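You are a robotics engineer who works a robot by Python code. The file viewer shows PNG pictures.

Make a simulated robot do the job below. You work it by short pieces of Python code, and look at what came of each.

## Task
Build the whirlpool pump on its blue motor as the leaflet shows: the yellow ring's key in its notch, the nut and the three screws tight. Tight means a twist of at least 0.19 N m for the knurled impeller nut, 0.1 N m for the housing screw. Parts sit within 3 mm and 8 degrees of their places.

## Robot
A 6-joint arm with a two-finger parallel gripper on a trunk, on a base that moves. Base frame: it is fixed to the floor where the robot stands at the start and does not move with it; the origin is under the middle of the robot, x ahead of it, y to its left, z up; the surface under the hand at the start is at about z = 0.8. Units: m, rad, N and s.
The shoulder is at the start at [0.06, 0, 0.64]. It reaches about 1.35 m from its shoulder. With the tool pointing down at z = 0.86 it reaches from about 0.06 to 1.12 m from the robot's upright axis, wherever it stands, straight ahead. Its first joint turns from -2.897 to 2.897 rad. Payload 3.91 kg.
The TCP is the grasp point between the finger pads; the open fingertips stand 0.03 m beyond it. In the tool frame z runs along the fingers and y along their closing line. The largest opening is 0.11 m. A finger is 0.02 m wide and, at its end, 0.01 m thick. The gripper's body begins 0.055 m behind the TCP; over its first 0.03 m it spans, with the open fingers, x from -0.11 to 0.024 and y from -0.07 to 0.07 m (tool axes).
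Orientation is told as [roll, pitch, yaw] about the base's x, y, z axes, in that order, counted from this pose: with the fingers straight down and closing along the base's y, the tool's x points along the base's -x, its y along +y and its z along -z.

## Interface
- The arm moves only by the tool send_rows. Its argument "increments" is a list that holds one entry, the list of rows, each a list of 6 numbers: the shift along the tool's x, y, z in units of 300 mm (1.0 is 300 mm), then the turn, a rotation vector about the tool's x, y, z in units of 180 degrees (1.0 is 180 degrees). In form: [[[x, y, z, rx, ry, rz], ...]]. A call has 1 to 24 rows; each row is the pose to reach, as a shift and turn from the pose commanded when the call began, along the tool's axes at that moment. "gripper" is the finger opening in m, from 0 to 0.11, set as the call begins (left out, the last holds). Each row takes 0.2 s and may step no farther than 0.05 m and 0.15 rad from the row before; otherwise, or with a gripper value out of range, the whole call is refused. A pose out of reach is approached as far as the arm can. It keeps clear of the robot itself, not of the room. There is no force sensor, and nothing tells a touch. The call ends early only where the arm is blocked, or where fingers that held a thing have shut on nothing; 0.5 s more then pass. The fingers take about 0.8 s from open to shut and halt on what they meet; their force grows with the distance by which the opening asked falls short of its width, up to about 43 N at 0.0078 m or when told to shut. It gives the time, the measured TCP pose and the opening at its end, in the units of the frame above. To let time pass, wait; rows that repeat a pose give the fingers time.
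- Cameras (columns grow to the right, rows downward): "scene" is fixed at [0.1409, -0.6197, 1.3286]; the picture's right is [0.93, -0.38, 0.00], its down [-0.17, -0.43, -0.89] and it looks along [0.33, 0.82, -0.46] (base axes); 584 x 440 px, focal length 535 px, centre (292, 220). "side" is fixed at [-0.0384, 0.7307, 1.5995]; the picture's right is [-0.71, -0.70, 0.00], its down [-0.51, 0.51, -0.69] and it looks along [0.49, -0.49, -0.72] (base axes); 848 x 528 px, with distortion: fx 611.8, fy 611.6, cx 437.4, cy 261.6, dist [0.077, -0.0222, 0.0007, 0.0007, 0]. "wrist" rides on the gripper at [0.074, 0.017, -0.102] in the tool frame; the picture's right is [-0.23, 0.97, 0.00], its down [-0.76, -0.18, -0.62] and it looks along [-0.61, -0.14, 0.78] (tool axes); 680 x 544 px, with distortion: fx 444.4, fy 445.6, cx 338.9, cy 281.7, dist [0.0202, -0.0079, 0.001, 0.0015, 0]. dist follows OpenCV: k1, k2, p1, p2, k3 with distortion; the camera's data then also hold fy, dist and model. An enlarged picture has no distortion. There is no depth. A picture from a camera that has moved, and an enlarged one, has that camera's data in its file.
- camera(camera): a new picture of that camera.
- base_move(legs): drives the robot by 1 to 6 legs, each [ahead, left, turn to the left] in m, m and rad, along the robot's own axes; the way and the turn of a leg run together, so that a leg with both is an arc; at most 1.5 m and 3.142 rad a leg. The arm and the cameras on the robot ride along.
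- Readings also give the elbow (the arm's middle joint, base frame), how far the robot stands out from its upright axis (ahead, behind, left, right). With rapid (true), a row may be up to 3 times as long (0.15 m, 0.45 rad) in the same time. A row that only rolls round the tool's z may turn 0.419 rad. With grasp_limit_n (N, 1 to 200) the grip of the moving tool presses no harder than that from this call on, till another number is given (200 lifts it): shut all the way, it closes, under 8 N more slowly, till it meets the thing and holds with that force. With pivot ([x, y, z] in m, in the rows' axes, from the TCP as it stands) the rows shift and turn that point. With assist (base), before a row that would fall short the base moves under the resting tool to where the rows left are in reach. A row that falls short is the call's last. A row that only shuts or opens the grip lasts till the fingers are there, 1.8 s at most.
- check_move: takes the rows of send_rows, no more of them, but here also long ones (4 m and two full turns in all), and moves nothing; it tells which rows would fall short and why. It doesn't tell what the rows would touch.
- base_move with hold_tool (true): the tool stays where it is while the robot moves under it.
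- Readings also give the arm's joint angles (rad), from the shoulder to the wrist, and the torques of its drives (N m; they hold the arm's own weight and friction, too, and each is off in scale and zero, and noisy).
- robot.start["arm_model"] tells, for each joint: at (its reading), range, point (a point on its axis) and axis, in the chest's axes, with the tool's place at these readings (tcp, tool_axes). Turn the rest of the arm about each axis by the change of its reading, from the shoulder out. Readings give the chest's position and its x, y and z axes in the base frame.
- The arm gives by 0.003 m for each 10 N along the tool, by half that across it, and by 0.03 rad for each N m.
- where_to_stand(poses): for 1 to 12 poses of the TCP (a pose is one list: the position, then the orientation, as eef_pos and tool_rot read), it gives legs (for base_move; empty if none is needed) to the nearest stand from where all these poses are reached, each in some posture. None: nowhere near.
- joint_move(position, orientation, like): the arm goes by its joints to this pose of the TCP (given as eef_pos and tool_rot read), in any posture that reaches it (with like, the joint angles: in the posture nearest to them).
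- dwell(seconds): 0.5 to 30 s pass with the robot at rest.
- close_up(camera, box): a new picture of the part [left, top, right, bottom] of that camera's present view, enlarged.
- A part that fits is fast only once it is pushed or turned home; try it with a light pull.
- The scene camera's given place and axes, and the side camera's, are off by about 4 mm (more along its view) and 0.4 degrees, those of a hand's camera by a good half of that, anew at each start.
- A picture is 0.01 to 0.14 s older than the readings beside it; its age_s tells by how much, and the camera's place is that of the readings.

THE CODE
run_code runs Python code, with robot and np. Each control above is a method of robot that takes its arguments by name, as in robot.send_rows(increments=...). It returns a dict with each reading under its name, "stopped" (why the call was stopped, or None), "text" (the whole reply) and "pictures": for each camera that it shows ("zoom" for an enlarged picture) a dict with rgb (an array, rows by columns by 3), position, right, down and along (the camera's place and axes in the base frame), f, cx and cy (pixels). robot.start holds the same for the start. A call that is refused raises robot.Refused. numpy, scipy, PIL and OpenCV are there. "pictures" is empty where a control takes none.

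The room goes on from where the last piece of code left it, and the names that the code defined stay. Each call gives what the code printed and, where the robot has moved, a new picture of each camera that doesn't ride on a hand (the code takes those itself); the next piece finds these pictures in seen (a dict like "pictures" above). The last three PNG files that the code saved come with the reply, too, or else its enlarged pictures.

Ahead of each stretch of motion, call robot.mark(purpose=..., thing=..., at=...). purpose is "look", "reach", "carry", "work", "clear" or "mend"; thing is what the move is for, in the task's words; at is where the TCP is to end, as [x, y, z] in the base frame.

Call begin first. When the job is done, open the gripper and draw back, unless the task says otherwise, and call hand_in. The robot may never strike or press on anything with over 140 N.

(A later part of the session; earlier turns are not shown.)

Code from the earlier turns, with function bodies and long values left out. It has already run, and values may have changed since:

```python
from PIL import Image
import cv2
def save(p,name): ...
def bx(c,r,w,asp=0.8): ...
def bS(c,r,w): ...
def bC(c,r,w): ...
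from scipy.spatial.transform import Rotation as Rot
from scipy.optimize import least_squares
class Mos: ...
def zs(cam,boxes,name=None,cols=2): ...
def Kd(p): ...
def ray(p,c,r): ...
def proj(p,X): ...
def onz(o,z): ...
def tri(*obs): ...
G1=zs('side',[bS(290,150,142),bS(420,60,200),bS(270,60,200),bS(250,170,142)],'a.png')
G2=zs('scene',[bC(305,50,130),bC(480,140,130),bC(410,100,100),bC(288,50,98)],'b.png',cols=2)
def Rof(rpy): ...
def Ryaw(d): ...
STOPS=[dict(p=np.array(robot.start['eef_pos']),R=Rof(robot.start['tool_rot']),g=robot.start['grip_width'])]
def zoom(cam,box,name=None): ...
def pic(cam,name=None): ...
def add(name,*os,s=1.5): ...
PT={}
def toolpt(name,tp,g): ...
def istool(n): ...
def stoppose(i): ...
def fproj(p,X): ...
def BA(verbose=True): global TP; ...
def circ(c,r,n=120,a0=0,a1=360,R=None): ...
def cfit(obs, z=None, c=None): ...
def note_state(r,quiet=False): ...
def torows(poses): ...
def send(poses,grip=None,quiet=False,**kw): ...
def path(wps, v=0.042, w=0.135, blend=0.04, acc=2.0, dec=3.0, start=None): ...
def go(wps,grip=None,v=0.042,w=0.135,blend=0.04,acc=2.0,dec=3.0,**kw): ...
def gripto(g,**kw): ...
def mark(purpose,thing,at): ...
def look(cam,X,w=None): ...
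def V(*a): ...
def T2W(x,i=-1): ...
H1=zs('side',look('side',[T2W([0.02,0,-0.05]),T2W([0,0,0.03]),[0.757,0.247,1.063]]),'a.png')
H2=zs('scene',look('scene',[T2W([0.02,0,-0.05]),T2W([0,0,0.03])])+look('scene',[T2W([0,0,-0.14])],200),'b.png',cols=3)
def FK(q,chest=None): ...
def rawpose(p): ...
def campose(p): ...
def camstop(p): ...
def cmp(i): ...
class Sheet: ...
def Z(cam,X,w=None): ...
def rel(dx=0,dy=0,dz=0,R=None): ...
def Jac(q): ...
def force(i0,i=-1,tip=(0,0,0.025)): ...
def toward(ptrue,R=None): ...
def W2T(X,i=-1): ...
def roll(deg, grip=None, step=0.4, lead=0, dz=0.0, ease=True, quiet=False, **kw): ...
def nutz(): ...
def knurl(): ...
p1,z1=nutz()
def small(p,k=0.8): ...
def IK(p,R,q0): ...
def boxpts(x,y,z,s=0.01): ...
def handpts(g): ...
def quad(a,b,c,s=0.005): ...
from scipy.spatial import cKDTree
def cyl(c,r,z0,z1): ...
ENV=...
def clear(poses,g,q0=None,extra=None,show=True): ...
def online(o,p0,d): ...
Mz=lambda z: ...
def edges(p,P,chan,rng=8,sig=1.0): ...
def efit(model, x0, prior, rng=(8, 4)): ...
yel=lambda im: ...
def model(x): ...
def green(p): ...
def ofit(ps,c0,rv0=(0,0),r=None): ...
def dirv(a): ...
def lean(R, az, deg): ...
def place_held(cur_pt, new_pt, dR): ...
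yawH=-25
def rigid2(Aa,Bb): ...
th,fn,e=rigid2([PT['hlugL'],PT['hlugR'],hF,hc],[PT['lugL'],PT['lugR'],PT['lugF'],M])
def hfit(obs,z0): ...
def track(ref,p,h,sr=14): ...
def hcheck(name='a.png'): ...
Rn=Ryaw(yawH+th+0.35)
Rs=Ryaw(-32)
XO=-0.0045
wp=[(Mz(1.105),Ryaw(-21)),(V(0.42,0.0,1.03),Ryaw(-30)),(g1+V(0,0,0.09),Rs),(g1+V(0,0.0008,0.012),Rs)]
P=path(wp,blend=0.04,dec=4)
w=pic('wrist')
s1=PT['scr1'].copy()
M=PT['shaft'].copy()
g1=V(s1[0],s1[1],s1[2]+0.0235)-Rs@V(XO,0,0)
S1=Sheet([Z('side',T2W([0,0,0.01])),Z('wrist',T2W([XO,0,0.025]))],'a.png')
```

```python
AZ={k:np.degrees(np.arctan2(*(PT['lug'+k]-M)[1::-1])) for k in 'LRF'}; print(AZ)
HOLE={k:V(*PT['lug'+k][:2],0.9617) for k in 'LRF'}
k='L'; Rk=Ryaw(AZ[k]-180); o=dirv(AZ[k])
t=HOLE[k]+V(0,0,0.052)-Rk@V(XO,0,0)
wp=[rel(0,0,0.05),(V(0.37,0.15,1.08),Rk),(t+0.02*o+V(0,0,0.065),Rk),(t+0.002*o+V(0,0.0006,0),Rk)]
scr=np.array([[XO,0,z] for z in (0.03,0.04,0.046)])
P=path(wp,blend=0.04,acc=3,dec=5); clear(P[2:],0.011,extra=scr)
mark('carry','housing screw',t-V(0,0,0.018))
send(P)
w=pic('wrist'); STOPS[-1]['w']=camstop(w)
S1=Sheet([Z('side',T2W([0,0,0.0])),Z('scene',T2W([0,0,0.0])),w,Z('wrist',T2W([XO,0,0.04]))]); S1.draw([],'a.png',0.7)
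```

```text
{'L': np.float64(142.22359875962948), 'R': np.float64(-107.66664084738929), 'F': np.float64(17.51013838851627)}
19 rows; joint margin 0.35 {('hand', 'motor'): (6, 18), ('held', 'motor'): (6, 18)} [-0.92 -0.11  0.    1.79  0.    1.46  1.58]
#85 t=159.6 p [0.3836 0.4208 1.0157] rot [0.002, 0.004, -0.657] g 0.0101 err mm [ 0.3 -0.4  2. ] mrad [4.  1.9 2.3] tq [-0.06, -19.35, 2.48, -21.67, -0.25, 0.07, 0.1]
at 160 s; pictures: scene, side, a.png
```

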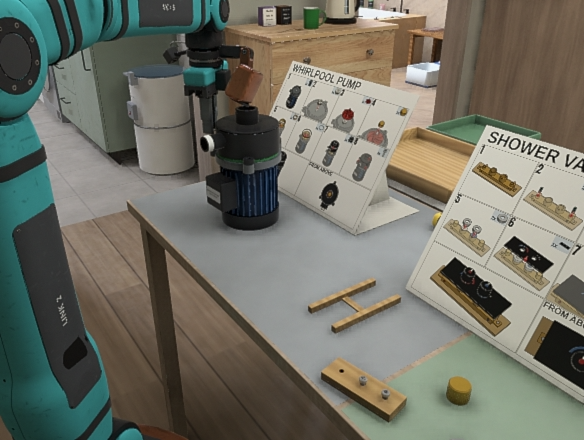

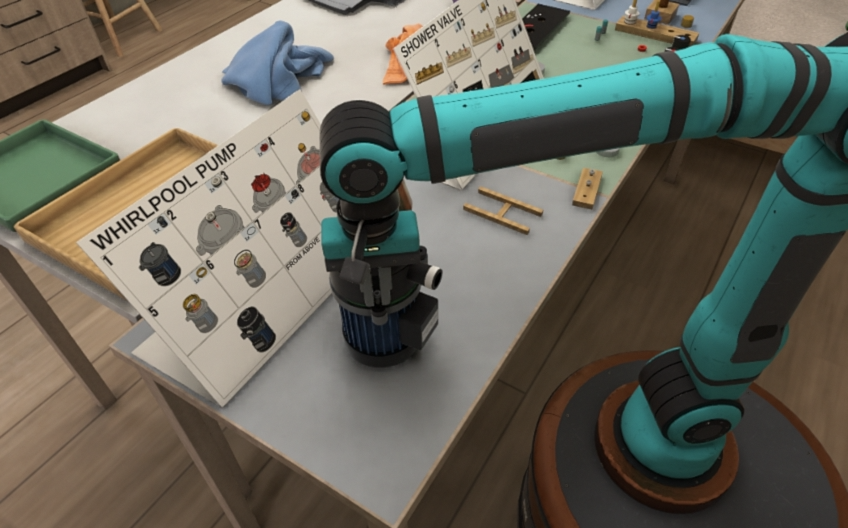

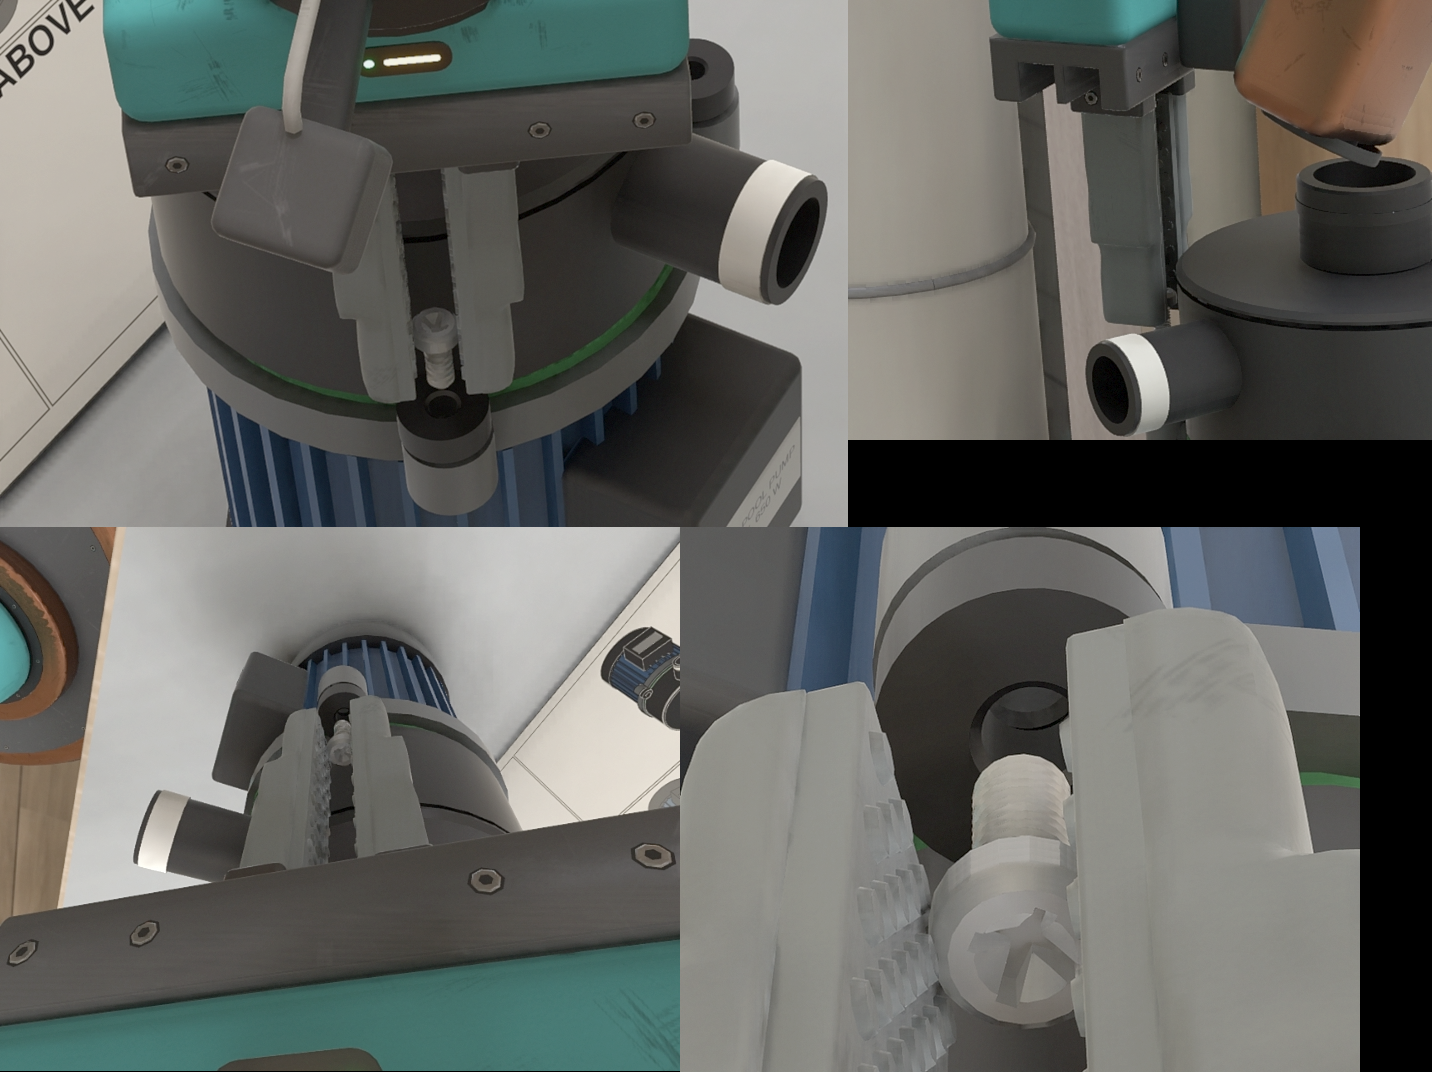

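```python
add('rs+2',S1(177,164)); add('rs-1',S1(539,130)); add('rs-2',S1(644,120))
add('holeL',S1(1025,733),S1(443,403),s=2)
BA(False); cmp(len(STOPS)-1); print(PT['holeL'],PT['lugL'])
def onplane(o,p0,n):
    t,v=ray(*o); return t+v*np.dot(p0-t,n)/np.dot(v,n)
def ontoolz(o,z):
    R,t=stoppose(o[0]['stop']); return R.T@(onplane(o,t+R@V(0,0,z),R[:,2])-t)
R_,t_=stoppose(len(STOPS)-1)
print('lens',W2T(onplane(S1(1375,166),t_,R_[:,1])))
hd=ontoolz(S1(1022,958),0.0237); print('head',hd,'side check',fproj(S1.ps[0],T2W(hd)))
for L in (0.019,0.02,0.021,0.022): 
    tp=ontoolz(S1(1020,794),0.0237+L); print(L,tp,fproj(S1.ps[0],T2W(tp)))
print('hole in tool',W2T(onz(S1(1025,733),0.9617)))
```

```text
85 eef [0.5 0.1 0.4] [-0.   0.3  0.4] cmd [ 0.1  0.5 -1.6] [-4.  -1.7 -1.9] cam [ 0.2 -0.3 -1. ] [-2.1 -1.4 -3.1]
[0.3877 0.4173 0.9638] [0.3885 0.4166 0.9519]
lens [-0.0837 -0.     -0.0268]
head [-0.0056 -0.0003  0.0237] side check [435.4734 322.7277]
0.019 [-0.0055 -0.0003  0.0427] [441.2661 379.1961]
0.02 [-0.006  -0.0004  0.0437] [441.9211 380.2619]
0.021 [-0.0065 -0.0005  0.0447] [442.5742 381.3249]
0.022 [-0.0071 -0.0006  0.0457] [443.2257 382.385 ]
hole in tool [-0.0069 -0.0001  0.0536]
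at 160 s; pictures: none, as the robot has not moved
```

```python
pz=Z('scene',T2W([-0.07,0,-0.03]))
def up(p,box,k,g=0.6):
    l,t,r,b=box; im=cv2.resize(p['rgb'][t:b,l:r],None,fx=k,fy=k,interpolation=cv2.INTER_CUBIC)
    q=dict(p); q['rgb']=(255*(im/255.)**g).astype(np.uint8); q['f']=p['f']*k; q['cx']=(p['cx']-l)*k; q['cy']=(p['cy']-t)*k
    if 'fy' in q: q['fy']=p['fy']*k
    return q
S2=Sheet([up(pz,(170,110,420,330),3),up(G2.ps[0],(300,30,480,160),4)],'a.png')
```

```text
at 160 s; pictures: a.png
```

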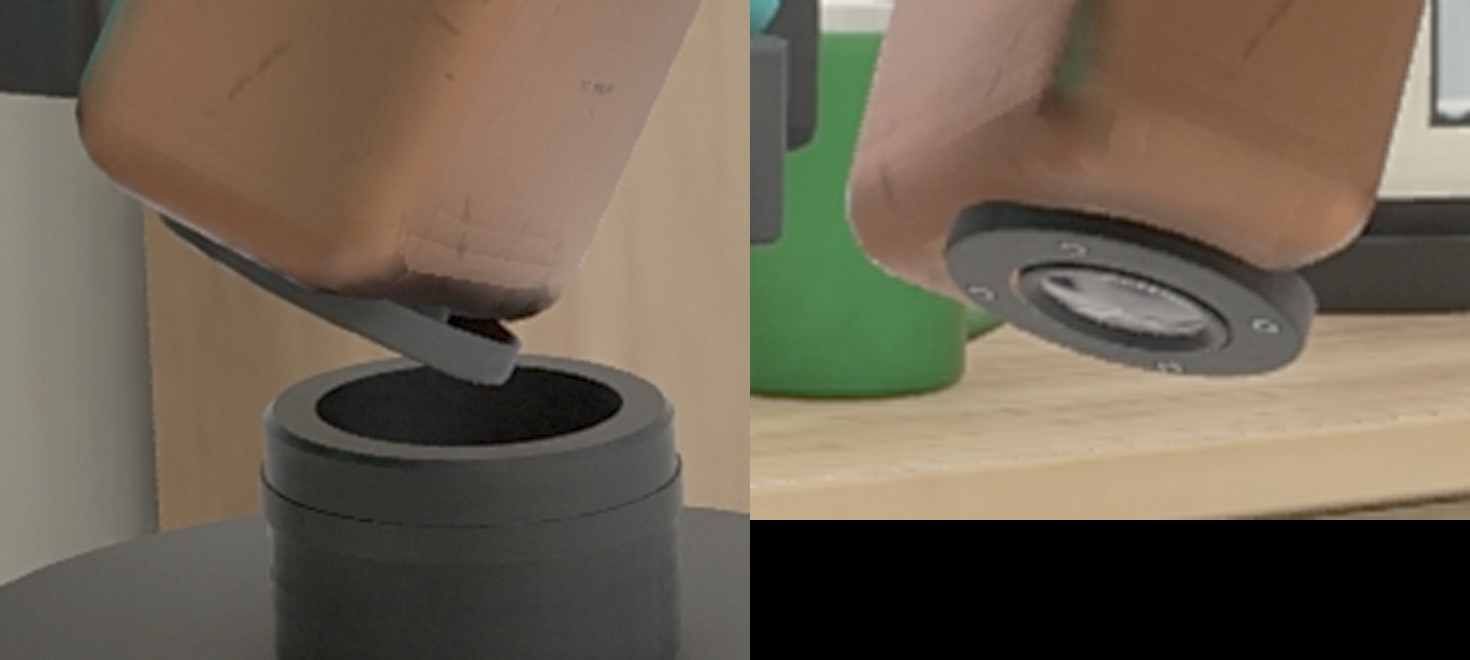

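```python
cl=[S2(946,258),S2(1020,223),S2(1150,238),S2(1280,300),S2(1300,340),S2(1230,376),S2(1100,360),S2(990,308),S2(160,222),S2(250,284),S2(400,355),S2(490,385),S2(510,379)]
def lens(x,n=200,rr=None): return circ([x[0],0,x[1]],rr or x[3],n,R=Rot.from_rotvec([0,x[2],0]).as_matrix())
def f(x):
    out=[]
    for p,c,r in cl:
        R,t=stoppose(p['stop']); uv=proj(p,lens(x,1500)@R.T+t); out.append(np.hypot(*(uv-[c,r]).T).min())
    return out
s=least_squares(f,[-0.066,-0.036,0.4,0.021],x_scale=[.001,.001,.02,.001],diff_step=1e-2); print(s.x,np.round(s.fun,1)); LX=s.x
RL=Rot.from_rotvec([0,LX[2],0]).as_matrix()
BROWN=np.vstack([lens(LX,60,rr) for rr in np.linspace(0.002,LX[3],8)]+[boxpts((-.024,.024),(-.023,.023),(-.085,-.007),0.003)@RL.T+[LX[0],0,LX[1]]])
Sheet([pz,G2.ps[0]]).draw([BROWN[::2]@R_.T+t_],'a.png')
inl=np.vstack([circ(Mz(z),rr,90) for z,rr in ((1.0386,0.017),(1.0386,0.019),(1.0386,0.021),(1.037,0.0225),(1.034,0.017))]); TI=cKDTree(inl)
tip_t=V(-0.006,-0.0004,0.0437)
for tilt in (0,3,5,7,10):
  for dy in (0,12):
    Rt=lean(Ryaw(AZ['L']-180+dy),AZ['L'],tilt); out=[]
    for depth in (0,0.002,0.004,0.006,0.008,0.01):
        p=HOLE['L']-V(0,0,depth)-Rt@tip_t; Pb=BROWN@Rt.T+p; rr=np.hypot(*(Pb-M)[:,:2].T)
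        out.append(round(1000*(Pb[(rr>0.016)&(rr<0.0235),2].min()-1.0386),1))
    print(tilt,dy,out)
```

```text
[-0.0881 -0.0397  0.0913  0.0401] [ 7.7 31.6 27.9 17.8  1.4 38.7 33.9  5.   9.7 35.4  9.5  7.5  0.4]
0 0 [np.float64(5.3), np.float64(3.3), np.float64(1.3), np.float64(-0.7), np.float64(-2.7), np.float64(-4.7)]
0 12 [np.float64(5.3), np.float64(3.3), np.float64(1.3), np.float64(-0.7), np.float64(-2.7), np.float64(-4.7)]
3 0 [np.float64(9.9), np.float64(7.9), np.float64(5.9), np.float64(3.9), np.float64(1.9), np.float64(-0.1)]
3 12 [np.float64(10.0), np.float64(8.0), np.float64(6.0), np.float64(4.0), np.float64(2.0), np.float64(0.0)]
5 0 [np.float64(13.2), np.float64(11.2), np.float64(9.2), np.float64(7.2), np.float64(5.2), np.float64(3.2)]
5 12 [np.float64(13.0), np.float64(11.0), np.float64(9.0), np.float64(7.0), np.float64(5.0), np.float64(3.0)]
7 0 [np.float64(15.3), np.float64(13.3), np.float64(11.3), np.float64(9.3), np.float64(7.3), np.float64(5.3)]
7 12 [np.float64(15.2), np.float64(13.2), np.float64(11.2), np.float64(9.2), np.float64(7.2), np.float64(5.2)]
10 0 [np.float64(18.4), np.float64(16.4), np.float64(14.4), np.float64(12.4), np.float64(10.4), np.float64(8.4)]
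10 12 [np.float64(18.2), np.float64(16.2), np.float64(14.2), np.float64(12.2), np.float64(10.2), np.float64(8.2)]
at 160 s; pictures: a.png
```

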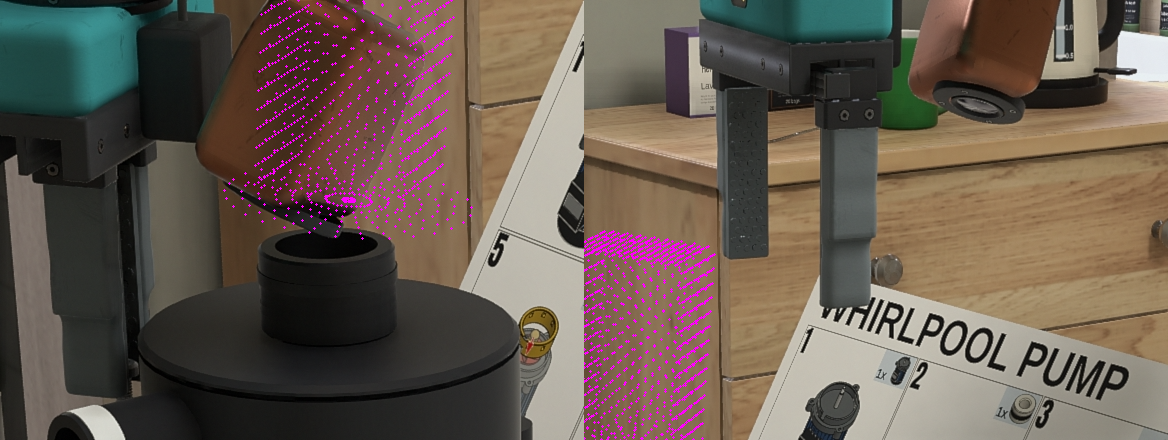

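```python
def ttri(*obs):
    A_=np.zeros((3,3));b=np.zeros(3)
    for o in obs:
        R,t=stoppose(o[0]['stop']); c,v=ray(*o); c=R.T@(c-t); v=R.T@v; P_=np.eye(3)-np.outer(v,v); A_+=P_; b+=P_@c
    return np.linalg.solve(A_,b)
print(ttri(S2(1124,299),S2(335,302)))
for o in (S2(1124,299),S2(335,302)):
    R,t=stoppose(o[0]['stop']); print(R.T@(onplane(o,t,R[:,1])-t))
def lens(x,n=200,rr=None): return circ([x[0],x[4],x[1]],rr or x[3],n,R=Rot.from_rotvec([0,x[2],0]).as_matrix())
c0=ttri(S2(1124,299),S2(335,302))
s=least_squares(f,[c0[0],c0[2],0.35,0.021,c0[1]],x_scale=[.001,.001,.02,.001,.001]); print(s.x,np.round(s.fun,1)); LX=s.x
RL=Rot.from_rotvec([0,LX[2],0]).as_matrix()
BROWN=np.vstack([lens(LX,60,rr) for rr in np.linspace(0.002,LX[3],8)]+[boxpts((-.024,.024),(-.023,.023),(-.075,-.007),0.003)@RL.T+[LX[0],LX[4],LX[1]]])
Sheet([pz,Z('side',T2W([-0.07,0,-0.05]),220)]).draw([BROWN[::2]@R_.T+t_],'a.png')
```

```text
[-0.0754 -0.0273 -0.0425]
[-0.0884 -0.     -0.0392]
[-0.0649 -0.     -0.0342]
[-0.0663 -0.051   0.4067  0.1025  0.0595] [17.6 21.8 18.6 18.2  9.1 10.7 20.5 12.4  7.6  6.1  8.8  3.7  8.9]
at 160 s; pictures: a.png
```

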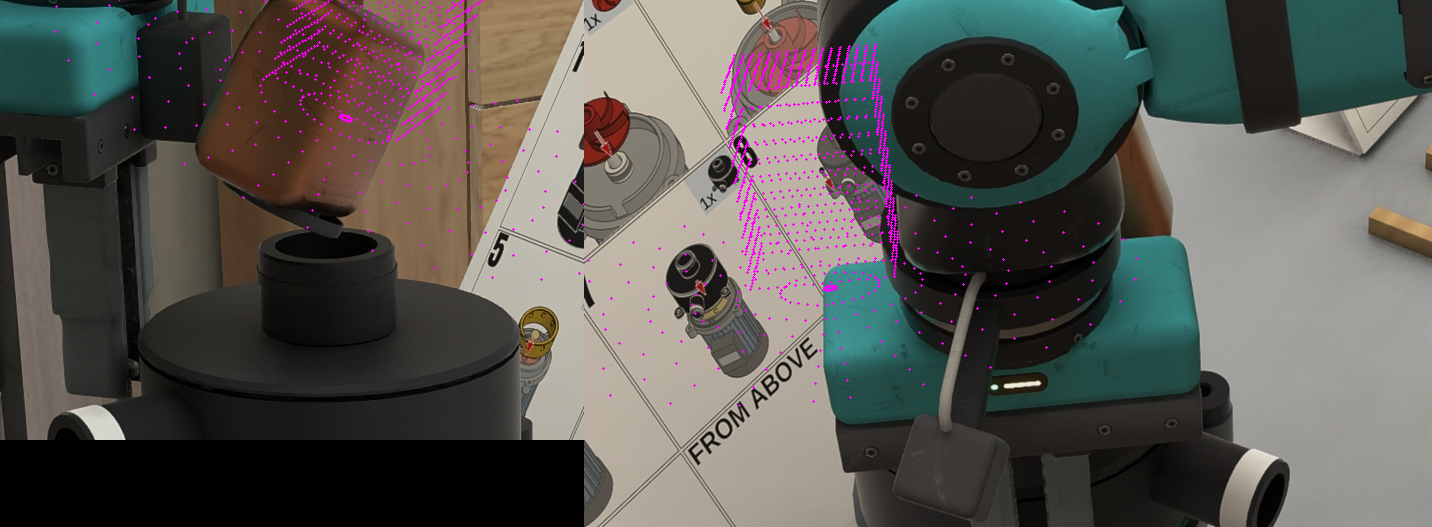

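```python
def RLx(x): return Rot.from_rotvec([0,0,x[5]]).as_matrix()@Rot.from_rotvec([0,x[2],0]).as_matrix()
def lens(x,n=200,rr=None): return circ([x[0],x[4],x[1]],rr or x[3],n,R=RLx(x))
def segd(uv,q):
    a=uv[:-1];d=uv[1:]-a; t=np.clip(((q-a)*d).sum(1)/((d*d).sum(1)+1e-12),0,1); return np.hypot(*(a+t[:,None]*d-q).T).min()
def f(x):
    out=[]
    for p,c,r in cl:
        R,t=stoppose(p['stop']); out.append(segd(proj(p,lens(x,200)@R.T+t),V(c,r)))
    return out+[(x[3]-0.021)/0.001]
s=least_squares(f,[c0[0],c0[2],0.38,0.021,c0[1],0.35],x_scale=[.001,.001,.02,.001,.001,.02]); print(s.x,np.round(s.fun,1)); LX=s.x
BROWN=np.vstack([lens(LX,60,rr) for rr in np.linspace(0.002,LX[3],8)]+[boxpts((-.023,.023),(-.023,.023),(-.075,-.006),0.003)@RLx(LX).T+[LX[0],LX[4],LX[1]]])
ims=[]
for p in (pz,G1.ps[2],G2.ps[0],H2.ps[2]):
    R,t=stoppose(p['stop']); Sheet([p]).draw([BROWN[::3]@R.T+t],'t.png'); ims.append(dict(rgb=np.array(Image.open('t.png'))))
Sheet(ims,'a.png')
```

```text
[-0.0793 -0.0432  0.3106  0.0361  0.0077  0.5528] [24.6 19.5 13.3 15.3  6.6  6.4 21.6  6.6  9.2  9.7  6.1  4.4  4.1 15.1]
at 160 s; pictures: t.png, a.png
```

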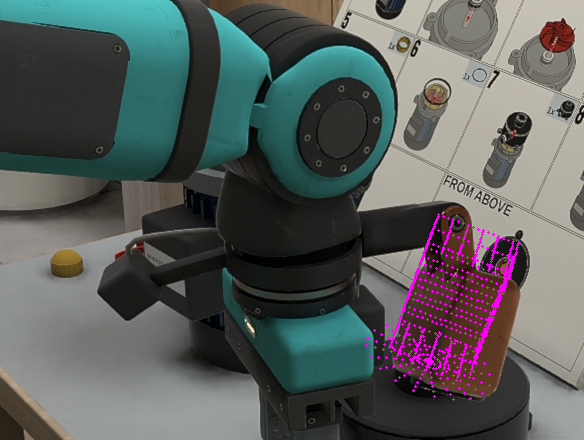

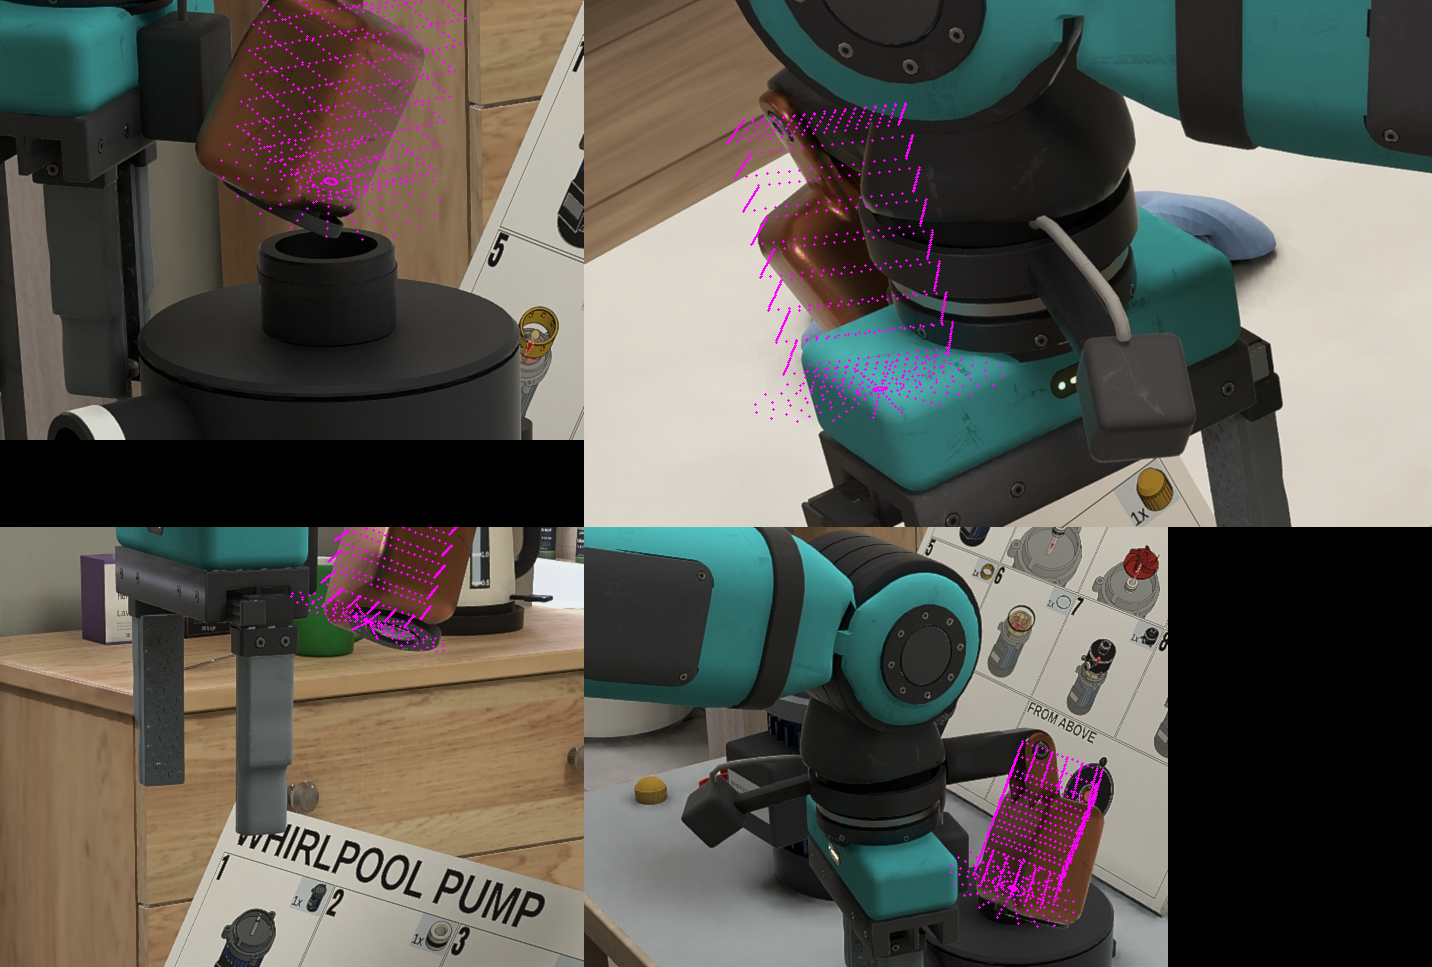

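```python
s=least_squares(f,[c0[0],c0[2],0.5,0.021,c0[1],-0.8],x_scale=[.001,.001,.02,.001,.001,.02]); print(s.x,np.round(s.fun,1)); LX=s.x
nz=RLx(LX)[:,2]; ex=np.cross([0,1,0],nz); ex/=np.linalg.norm(ex); RB=np.stack([ex,np.cross(nz,ex),nz],1)
BROWN=np.vstack([lens(LX,60,rr) for rr in np.linspace(0.002,LX[3],8)])
ims=[]
pk=Z('side',T2W([-0.07,0,-0.05]),220)
for p in (pz,G1.ps[2],G2.ps[0],H2.ps[2],H1.ps[0],p1):
    R,t=stoppose(p['stop']); Sheet([p]).draw([BROWN[::3]@R.T+t],'/tmp/t.png'); ims.append(dict(rgb=np.array(Image.open('/tmp/t.png'))))
Sheet(ims,'a.png',cols=3)
```

```text
[-0.0753 -0.0428  0.4939  0.0204 -0.0277 -0.6227] [ 2.8  0.2  5.3  3.5  7.   1.   3.9  0.8  2.3  4.1  1.3  0.2  4.9 -0.6]
at 160 s; pictures: t.png
```

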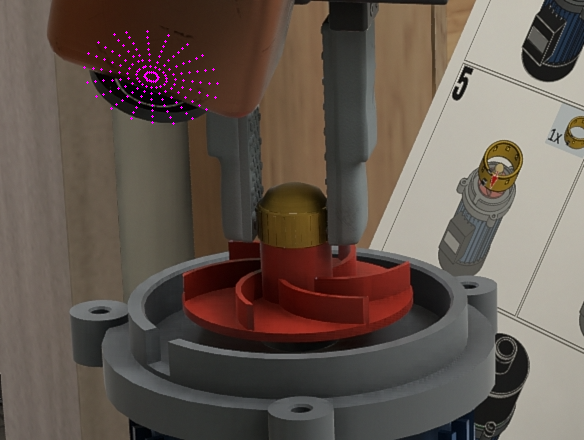

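View /workdir/runs/start0/a.png

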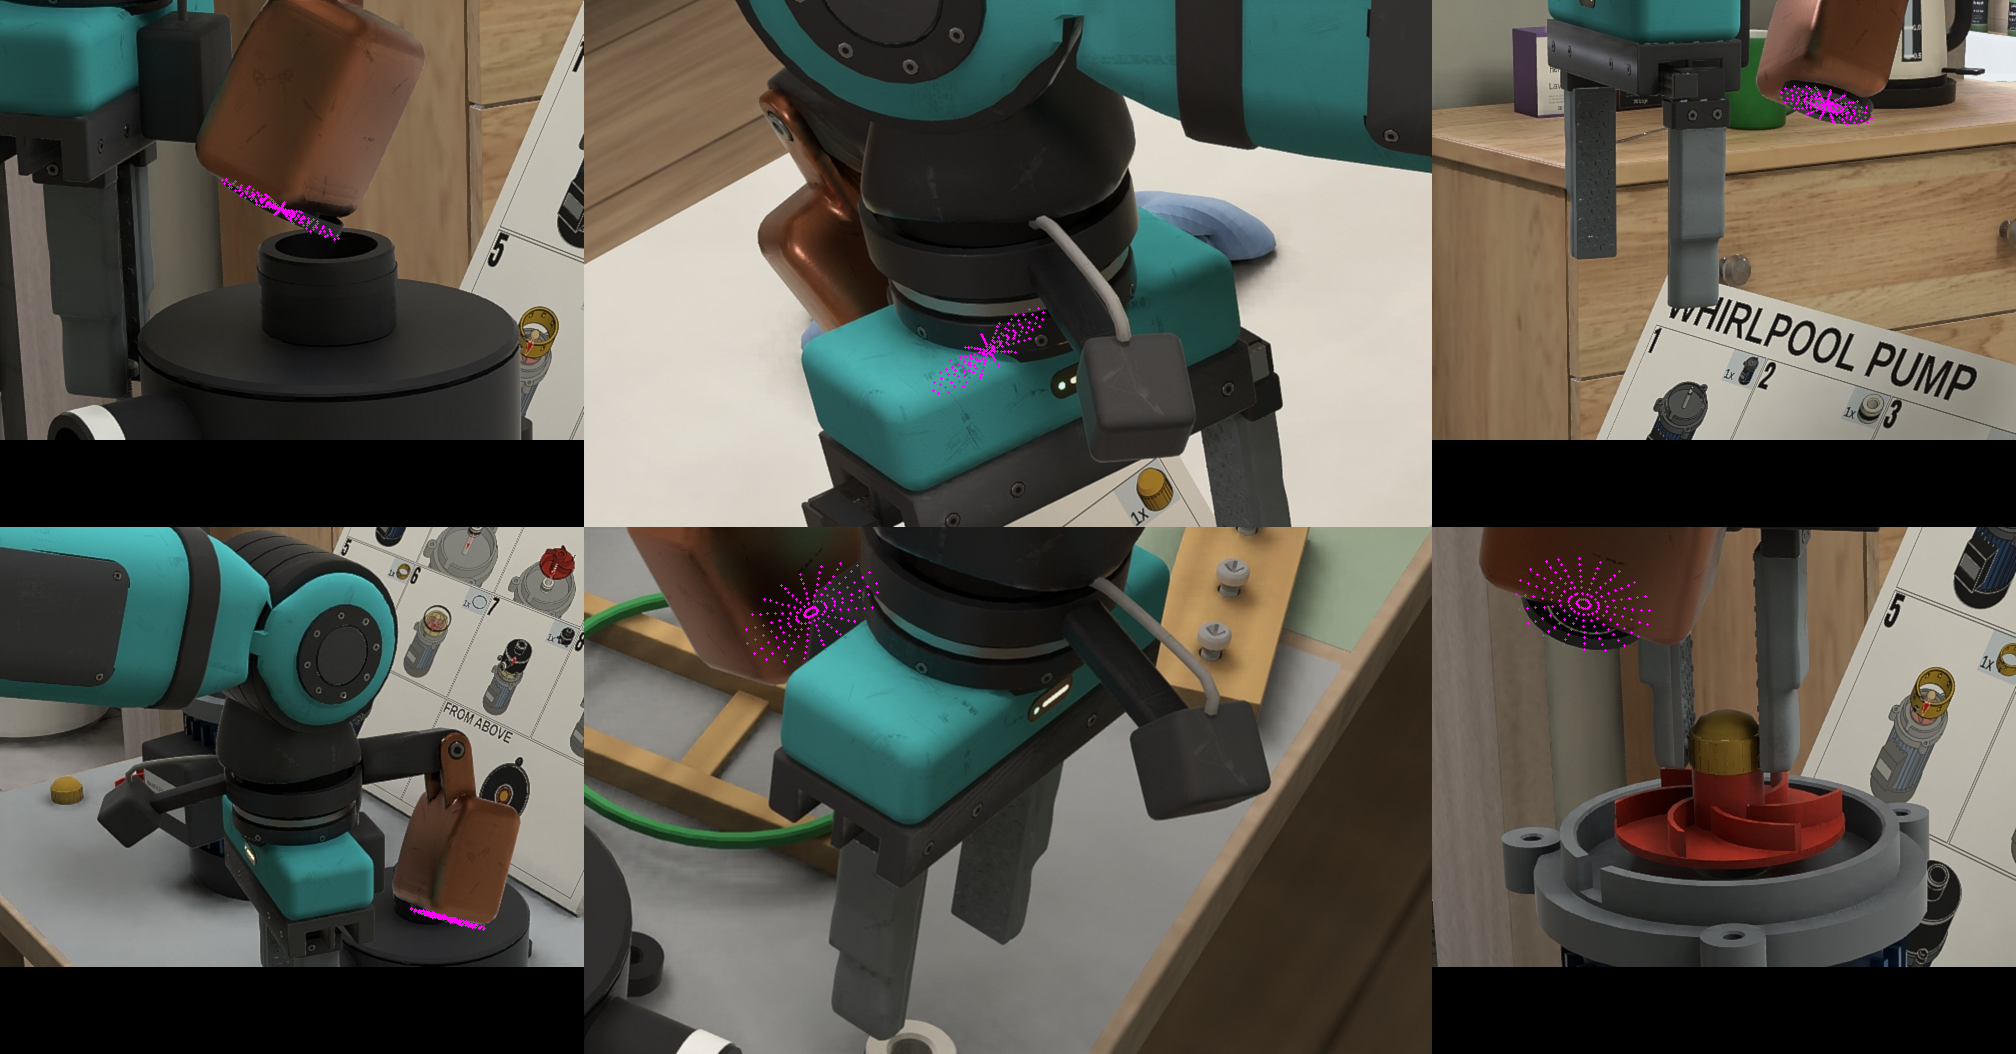

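```python
cA=ttri((p1,238,116),(pz,349,215),(H1.ps[0],103,135)); print(cA)
cB=ttri((p1,55,45),(pz,283,208),(H2.ps[2],492,395),(G2.ps[0],452,90)); print(cB)
nz=RLx(LX)[:,2]; lc=V(LX[0],LX[4],LX[1]); print(nz,(cA-lc)@nz,(cB-lc)@nz)
ey=cA-cB; ey-=nz*(ey@nz); ey/=np.linalg.norm(ey); ex=np.cross(ey,nz); RB=np.stack([ex,ey,nz],1); print(RB.T@(cA-lc),RB.T@(cB-lc))
a_,b_=RB.T@(cA-lc),RB.T@(cB-lc)
BODY=boxpts((min(a_[0],b_[0])-0.001,0.022),(b_[1]-0.001,a_[1]+0.001),(-0.062,max(a_[2],b_[2])+0.0005),0.003)@RB.T+lc
ims=[]
for p in (pz,G1.ps[2],G2.ps[0],H2.ps[2],H1.ps[0],p1):
    R,t=stoppose(p['stop']); Sheet([p]).draw([BODY[::3]@R.T+t],'a.png'); ims.append(dict(rgb=np.array(Image.open('a.png'))))
Sheet(ims,'a.png',cols=2)
```

```text
[-0.09    0.0033 -0.0345]
[-0.0877 -0.0555 -0.0525]
[ 0.3851 -0.2765  0.8805] -0.00696383065528639 -0.00567645820664811
[-0.012   0.0325 -0.007 ] [-0.012  -0.029  -0.0057]
at 160 s; pictures: a.png
```

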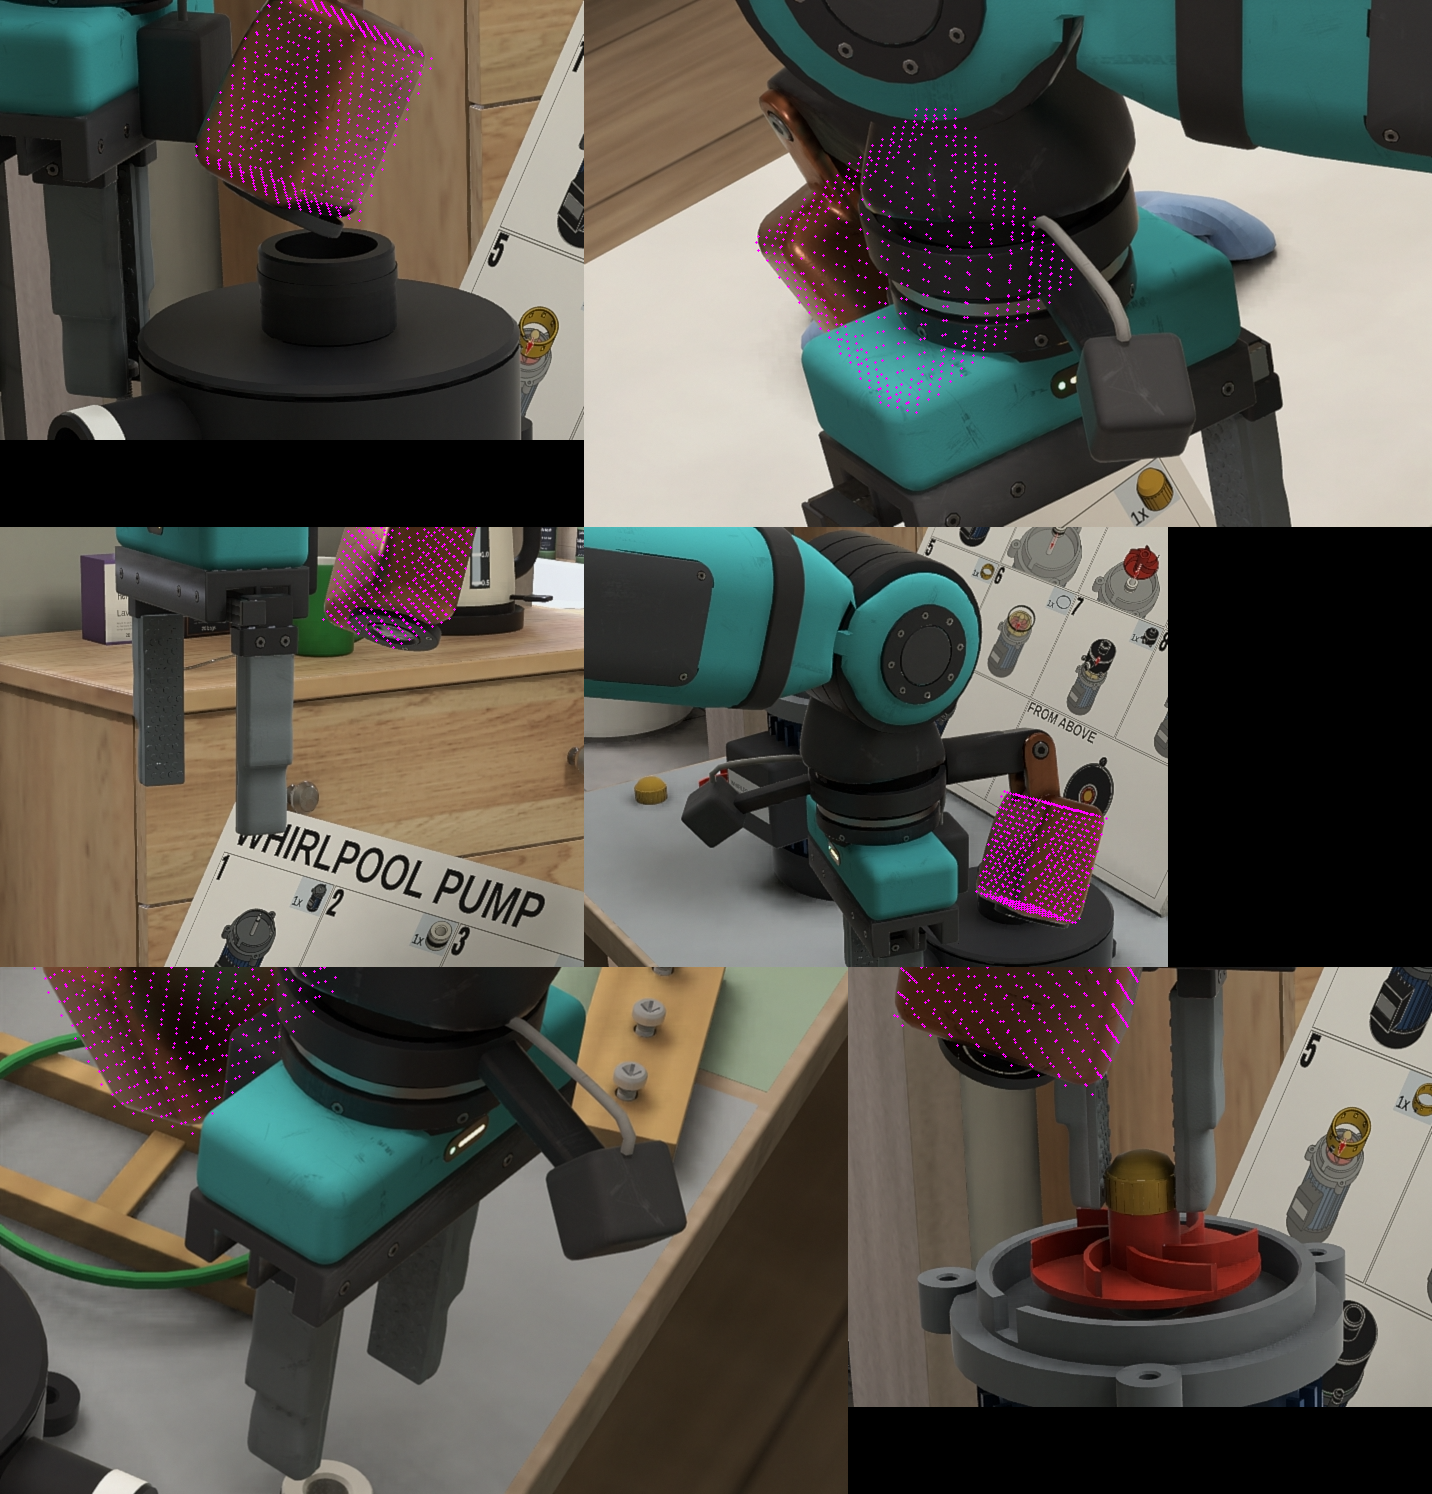

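```python
BR=np.vstack([BROWN,BODY])
_hp=handpts
def handpts(g):
    return np.vstack([boxpts((-.01,.01),(g/2,g/2+.01),(0.005,.03),.005),boxpts((-.01,.01),(-g/2-.01,-g/2),(0.005,.03),.005),
      boxpts((-.0105,.0105),(g/2,g/2+.015),(-.06,.005)),boxpts((-.0105,.0105),(-g/2-.015,-g/2),(-.06,.005)),
      boxpts((-.025,.025),(-.058,.058),(-.10,-.052)),boxpts((-.05,-.02),(-.02,.02),(-.10,-.055)),BR[::3],
      boxpts((-.115,-.03),(-.02,.02),(-.15,-.1)),boxpts((.06,.11),(-.003,.043),(-.14,-.092)),boxpts((-.035,.035),(-.035,.035),(-.16,-.1))])
def inscheck(k,Rt,tip_t,depths,g=0.016):
    out=[]
    for depth in depths:
        p=HOLE[k]-V(0,0,depth)-Rt@tip_t; Pb=BR@Rt.T+p; rr=np.hypot(*(Pb-M)[:,:2].T); m=(rr>0.016)&(rr<0.0235)
        out.append(round(1000*(Pb[m,2].min()-1.0386),1) if m.any() else 99)
    Pb=handpts(g)@Rt.T+p; m=Pb[:,2]<1.01
    return [float(v) for v in out],'wall',round(1000*(np.hypot(*(Pb[m]-M)[:,:2].T).min()-0.0635),1)
for tilt in (0,3,5,7):
  for dy in (0,-8,-14,-20):
    print(tilt,dy,*inscheck('L',lean(Ryaw(AZ['L']-180+dy),AZ['L']+dy,tilt),tip_t,(0,0.002,0.004,0.006,0.008)))
```

```text
0 0 [-0.1, -2.1, -4.1, -6.1, -8.1] wall 5.7
0 -8 [0.6, -1.4, -3.4, -5.4, -7.4] wall 4.6
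0 -14 [-0.9, -2.9, -4.9, -6.9, -8.9] wall 3.1
0 -20 [1.2, -0.8, -2.8, -4.8, -6.8] wall 0.9
3 0 [4.2, 2.2, 0.2, -1.8, -3.8] wall 6.9
3 -8 [4.4, 2.4, 0.4, -1.6, -3.6] wall 5.8
3 -14 [3.4, 1.4, -0.6, -2.6, -4.6] wall 4.3
3 -20 [4.3, 2.3, 0.3, -1.7, -3.7] wall 2.4
5 0 [6.9, 4.9, 2.9, 0.9, -1.1] wall 7.4
5 -8 [7.0, 5.0, 3.0, 1.0, -1.0] wall 6.3
5 -14 [7.0, 5.0, 3.0, 1.0, -1.0] wall 4.8
5 -20 [6.1, 4.1, 2.1, 0.1, -1.9] wall 2.9
7 0 [9.5, 7.5, 5.5, 3.5, 1.5] wall 7.9
7 -8 [9.5, 7.5, 5.5, 3.5, 1.5] wall 6.8
7 -14 [9.7, 7.7, 5.7, 3.7, 1.7] wall 5.3
7 -20 [8.8, 6.8, 4.8, 2.8, 0.8] wall 3.4
at 160 s; pictures: none, as the robot has not moved
```

```python
tipw=T2W(tip_t); hole=onz(S1(1025,733),0.9617); hs=onz(S1(443,403),0.9617); print(tipw,hole,hs,HOLE['L'])
hole=(hole+hs)/2
dR=lean(np.eye(3),AZ['L'],3)
go([place_held(tipw,hole+V(0,0,0.0015),dR)],v=0.004,w=0.03,acc=1,dec=1,grasp_limit_n=8)
S1=Sheet([up(Z('side',hole),(324,160,524,330),3),Z('wrist',T2W([XO,0,0.04])),Z('scene',Mz(1.03))]); S1.draw([],'a.png',0.7)
```

```text
[0.3876 0.4169 0.9716] [0.3884 0.4165 0.9617] [0.3892 0.4161 0.9617] [0.3884 0.4166 0.9617]
#86 t=160.8 p [0.3832 0.42   1.0078] rot [0.0, -0.048, -0.659] g 0.0101 err mm [ 0.4 -2.   2.9] mrad [2.7 3.4 0.3] tq [-1.08, -19.51, 2.8, -22.07, -0.2, 0.15, 0.14]
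at 161 s; pictures: scene, side, a.png
```

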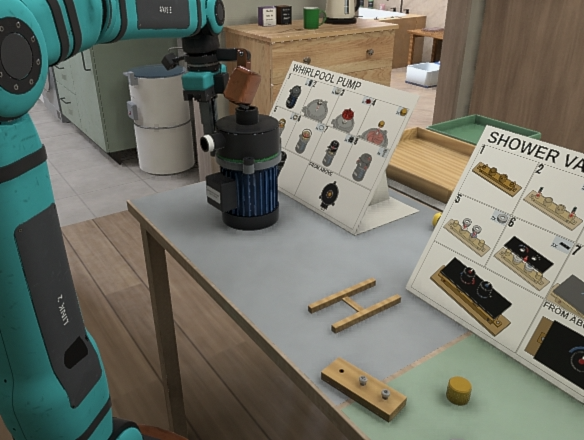

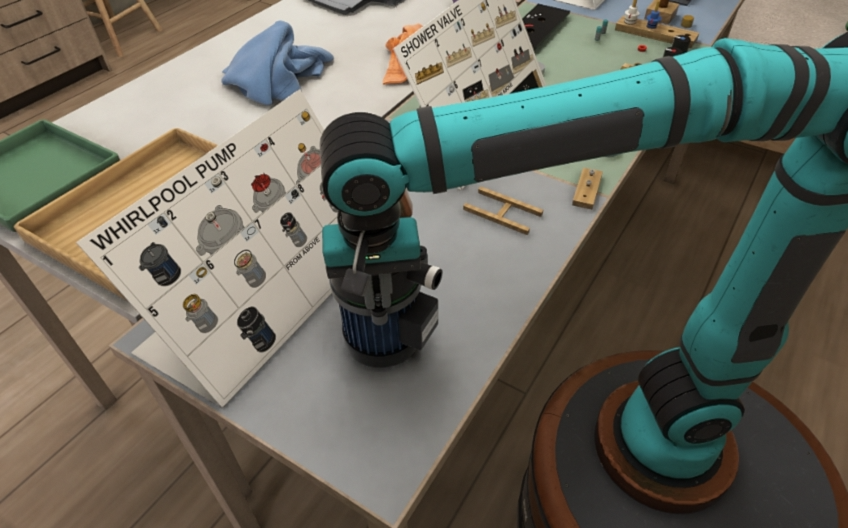

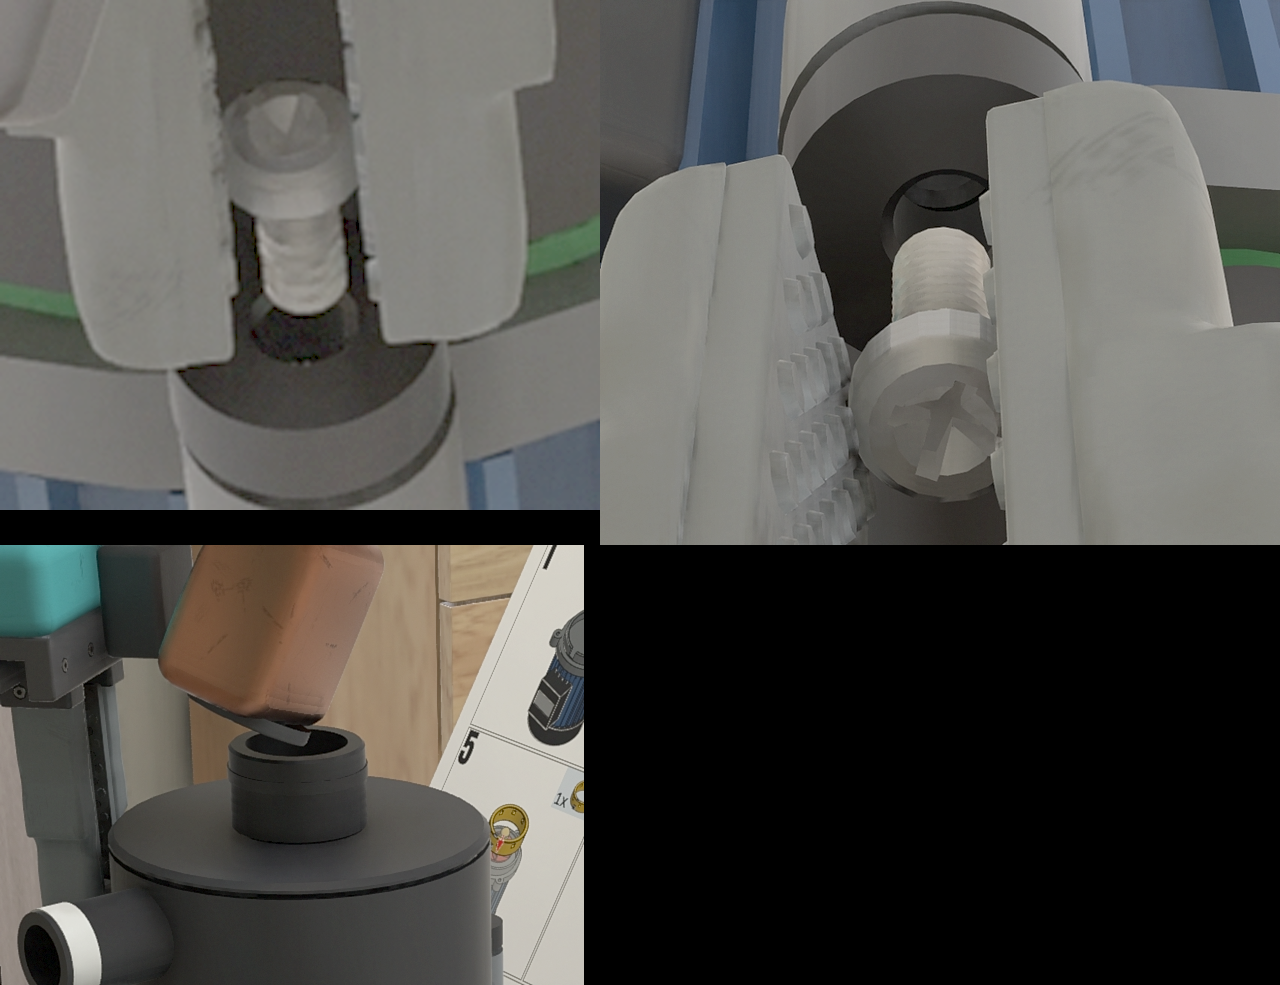

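```python
o=dirv(AZ['L']); tipw=hole-0.0018*o+V(0,0,0.0025)
wp=[place_held(tipw,hole+V(0,0,0.001),np.eye(3)),place_held(tipw,hole-V(0,0,0.002),lean(np.eye(3),AZ['L'],1)),place_held(tipw,hole-V(0,0,0.0055)-0.0002*o,lean(np.eye(3),AZ['L'],2.8))]
send([wp[0],wp[0],wp[1],wp[2]][1:]); print(force(86))
S1=Sheet([up(Z('side',hole),(324,160,524,330),3),Z('wrist',T2W([XO,0,0.04])),Z('scene',Mz(1.03))]); S1.draw([],'a.png',0.7)
```

```text
#87 t=161.9 p [0.3786 0.4246 1.0001] rot [0.0, -0.103, -0.658] g 0.0096 err mm [-1.3  0.4  3.7] mrad [-1.1 -1.4  1.3] tq [-1.44, -18.59, 2.61, -21.02, 0.26, 0.18, 0.18] 
[ 1.4 -0.8  1.9]
at 162 s; pictures: scene, side, a.png
```

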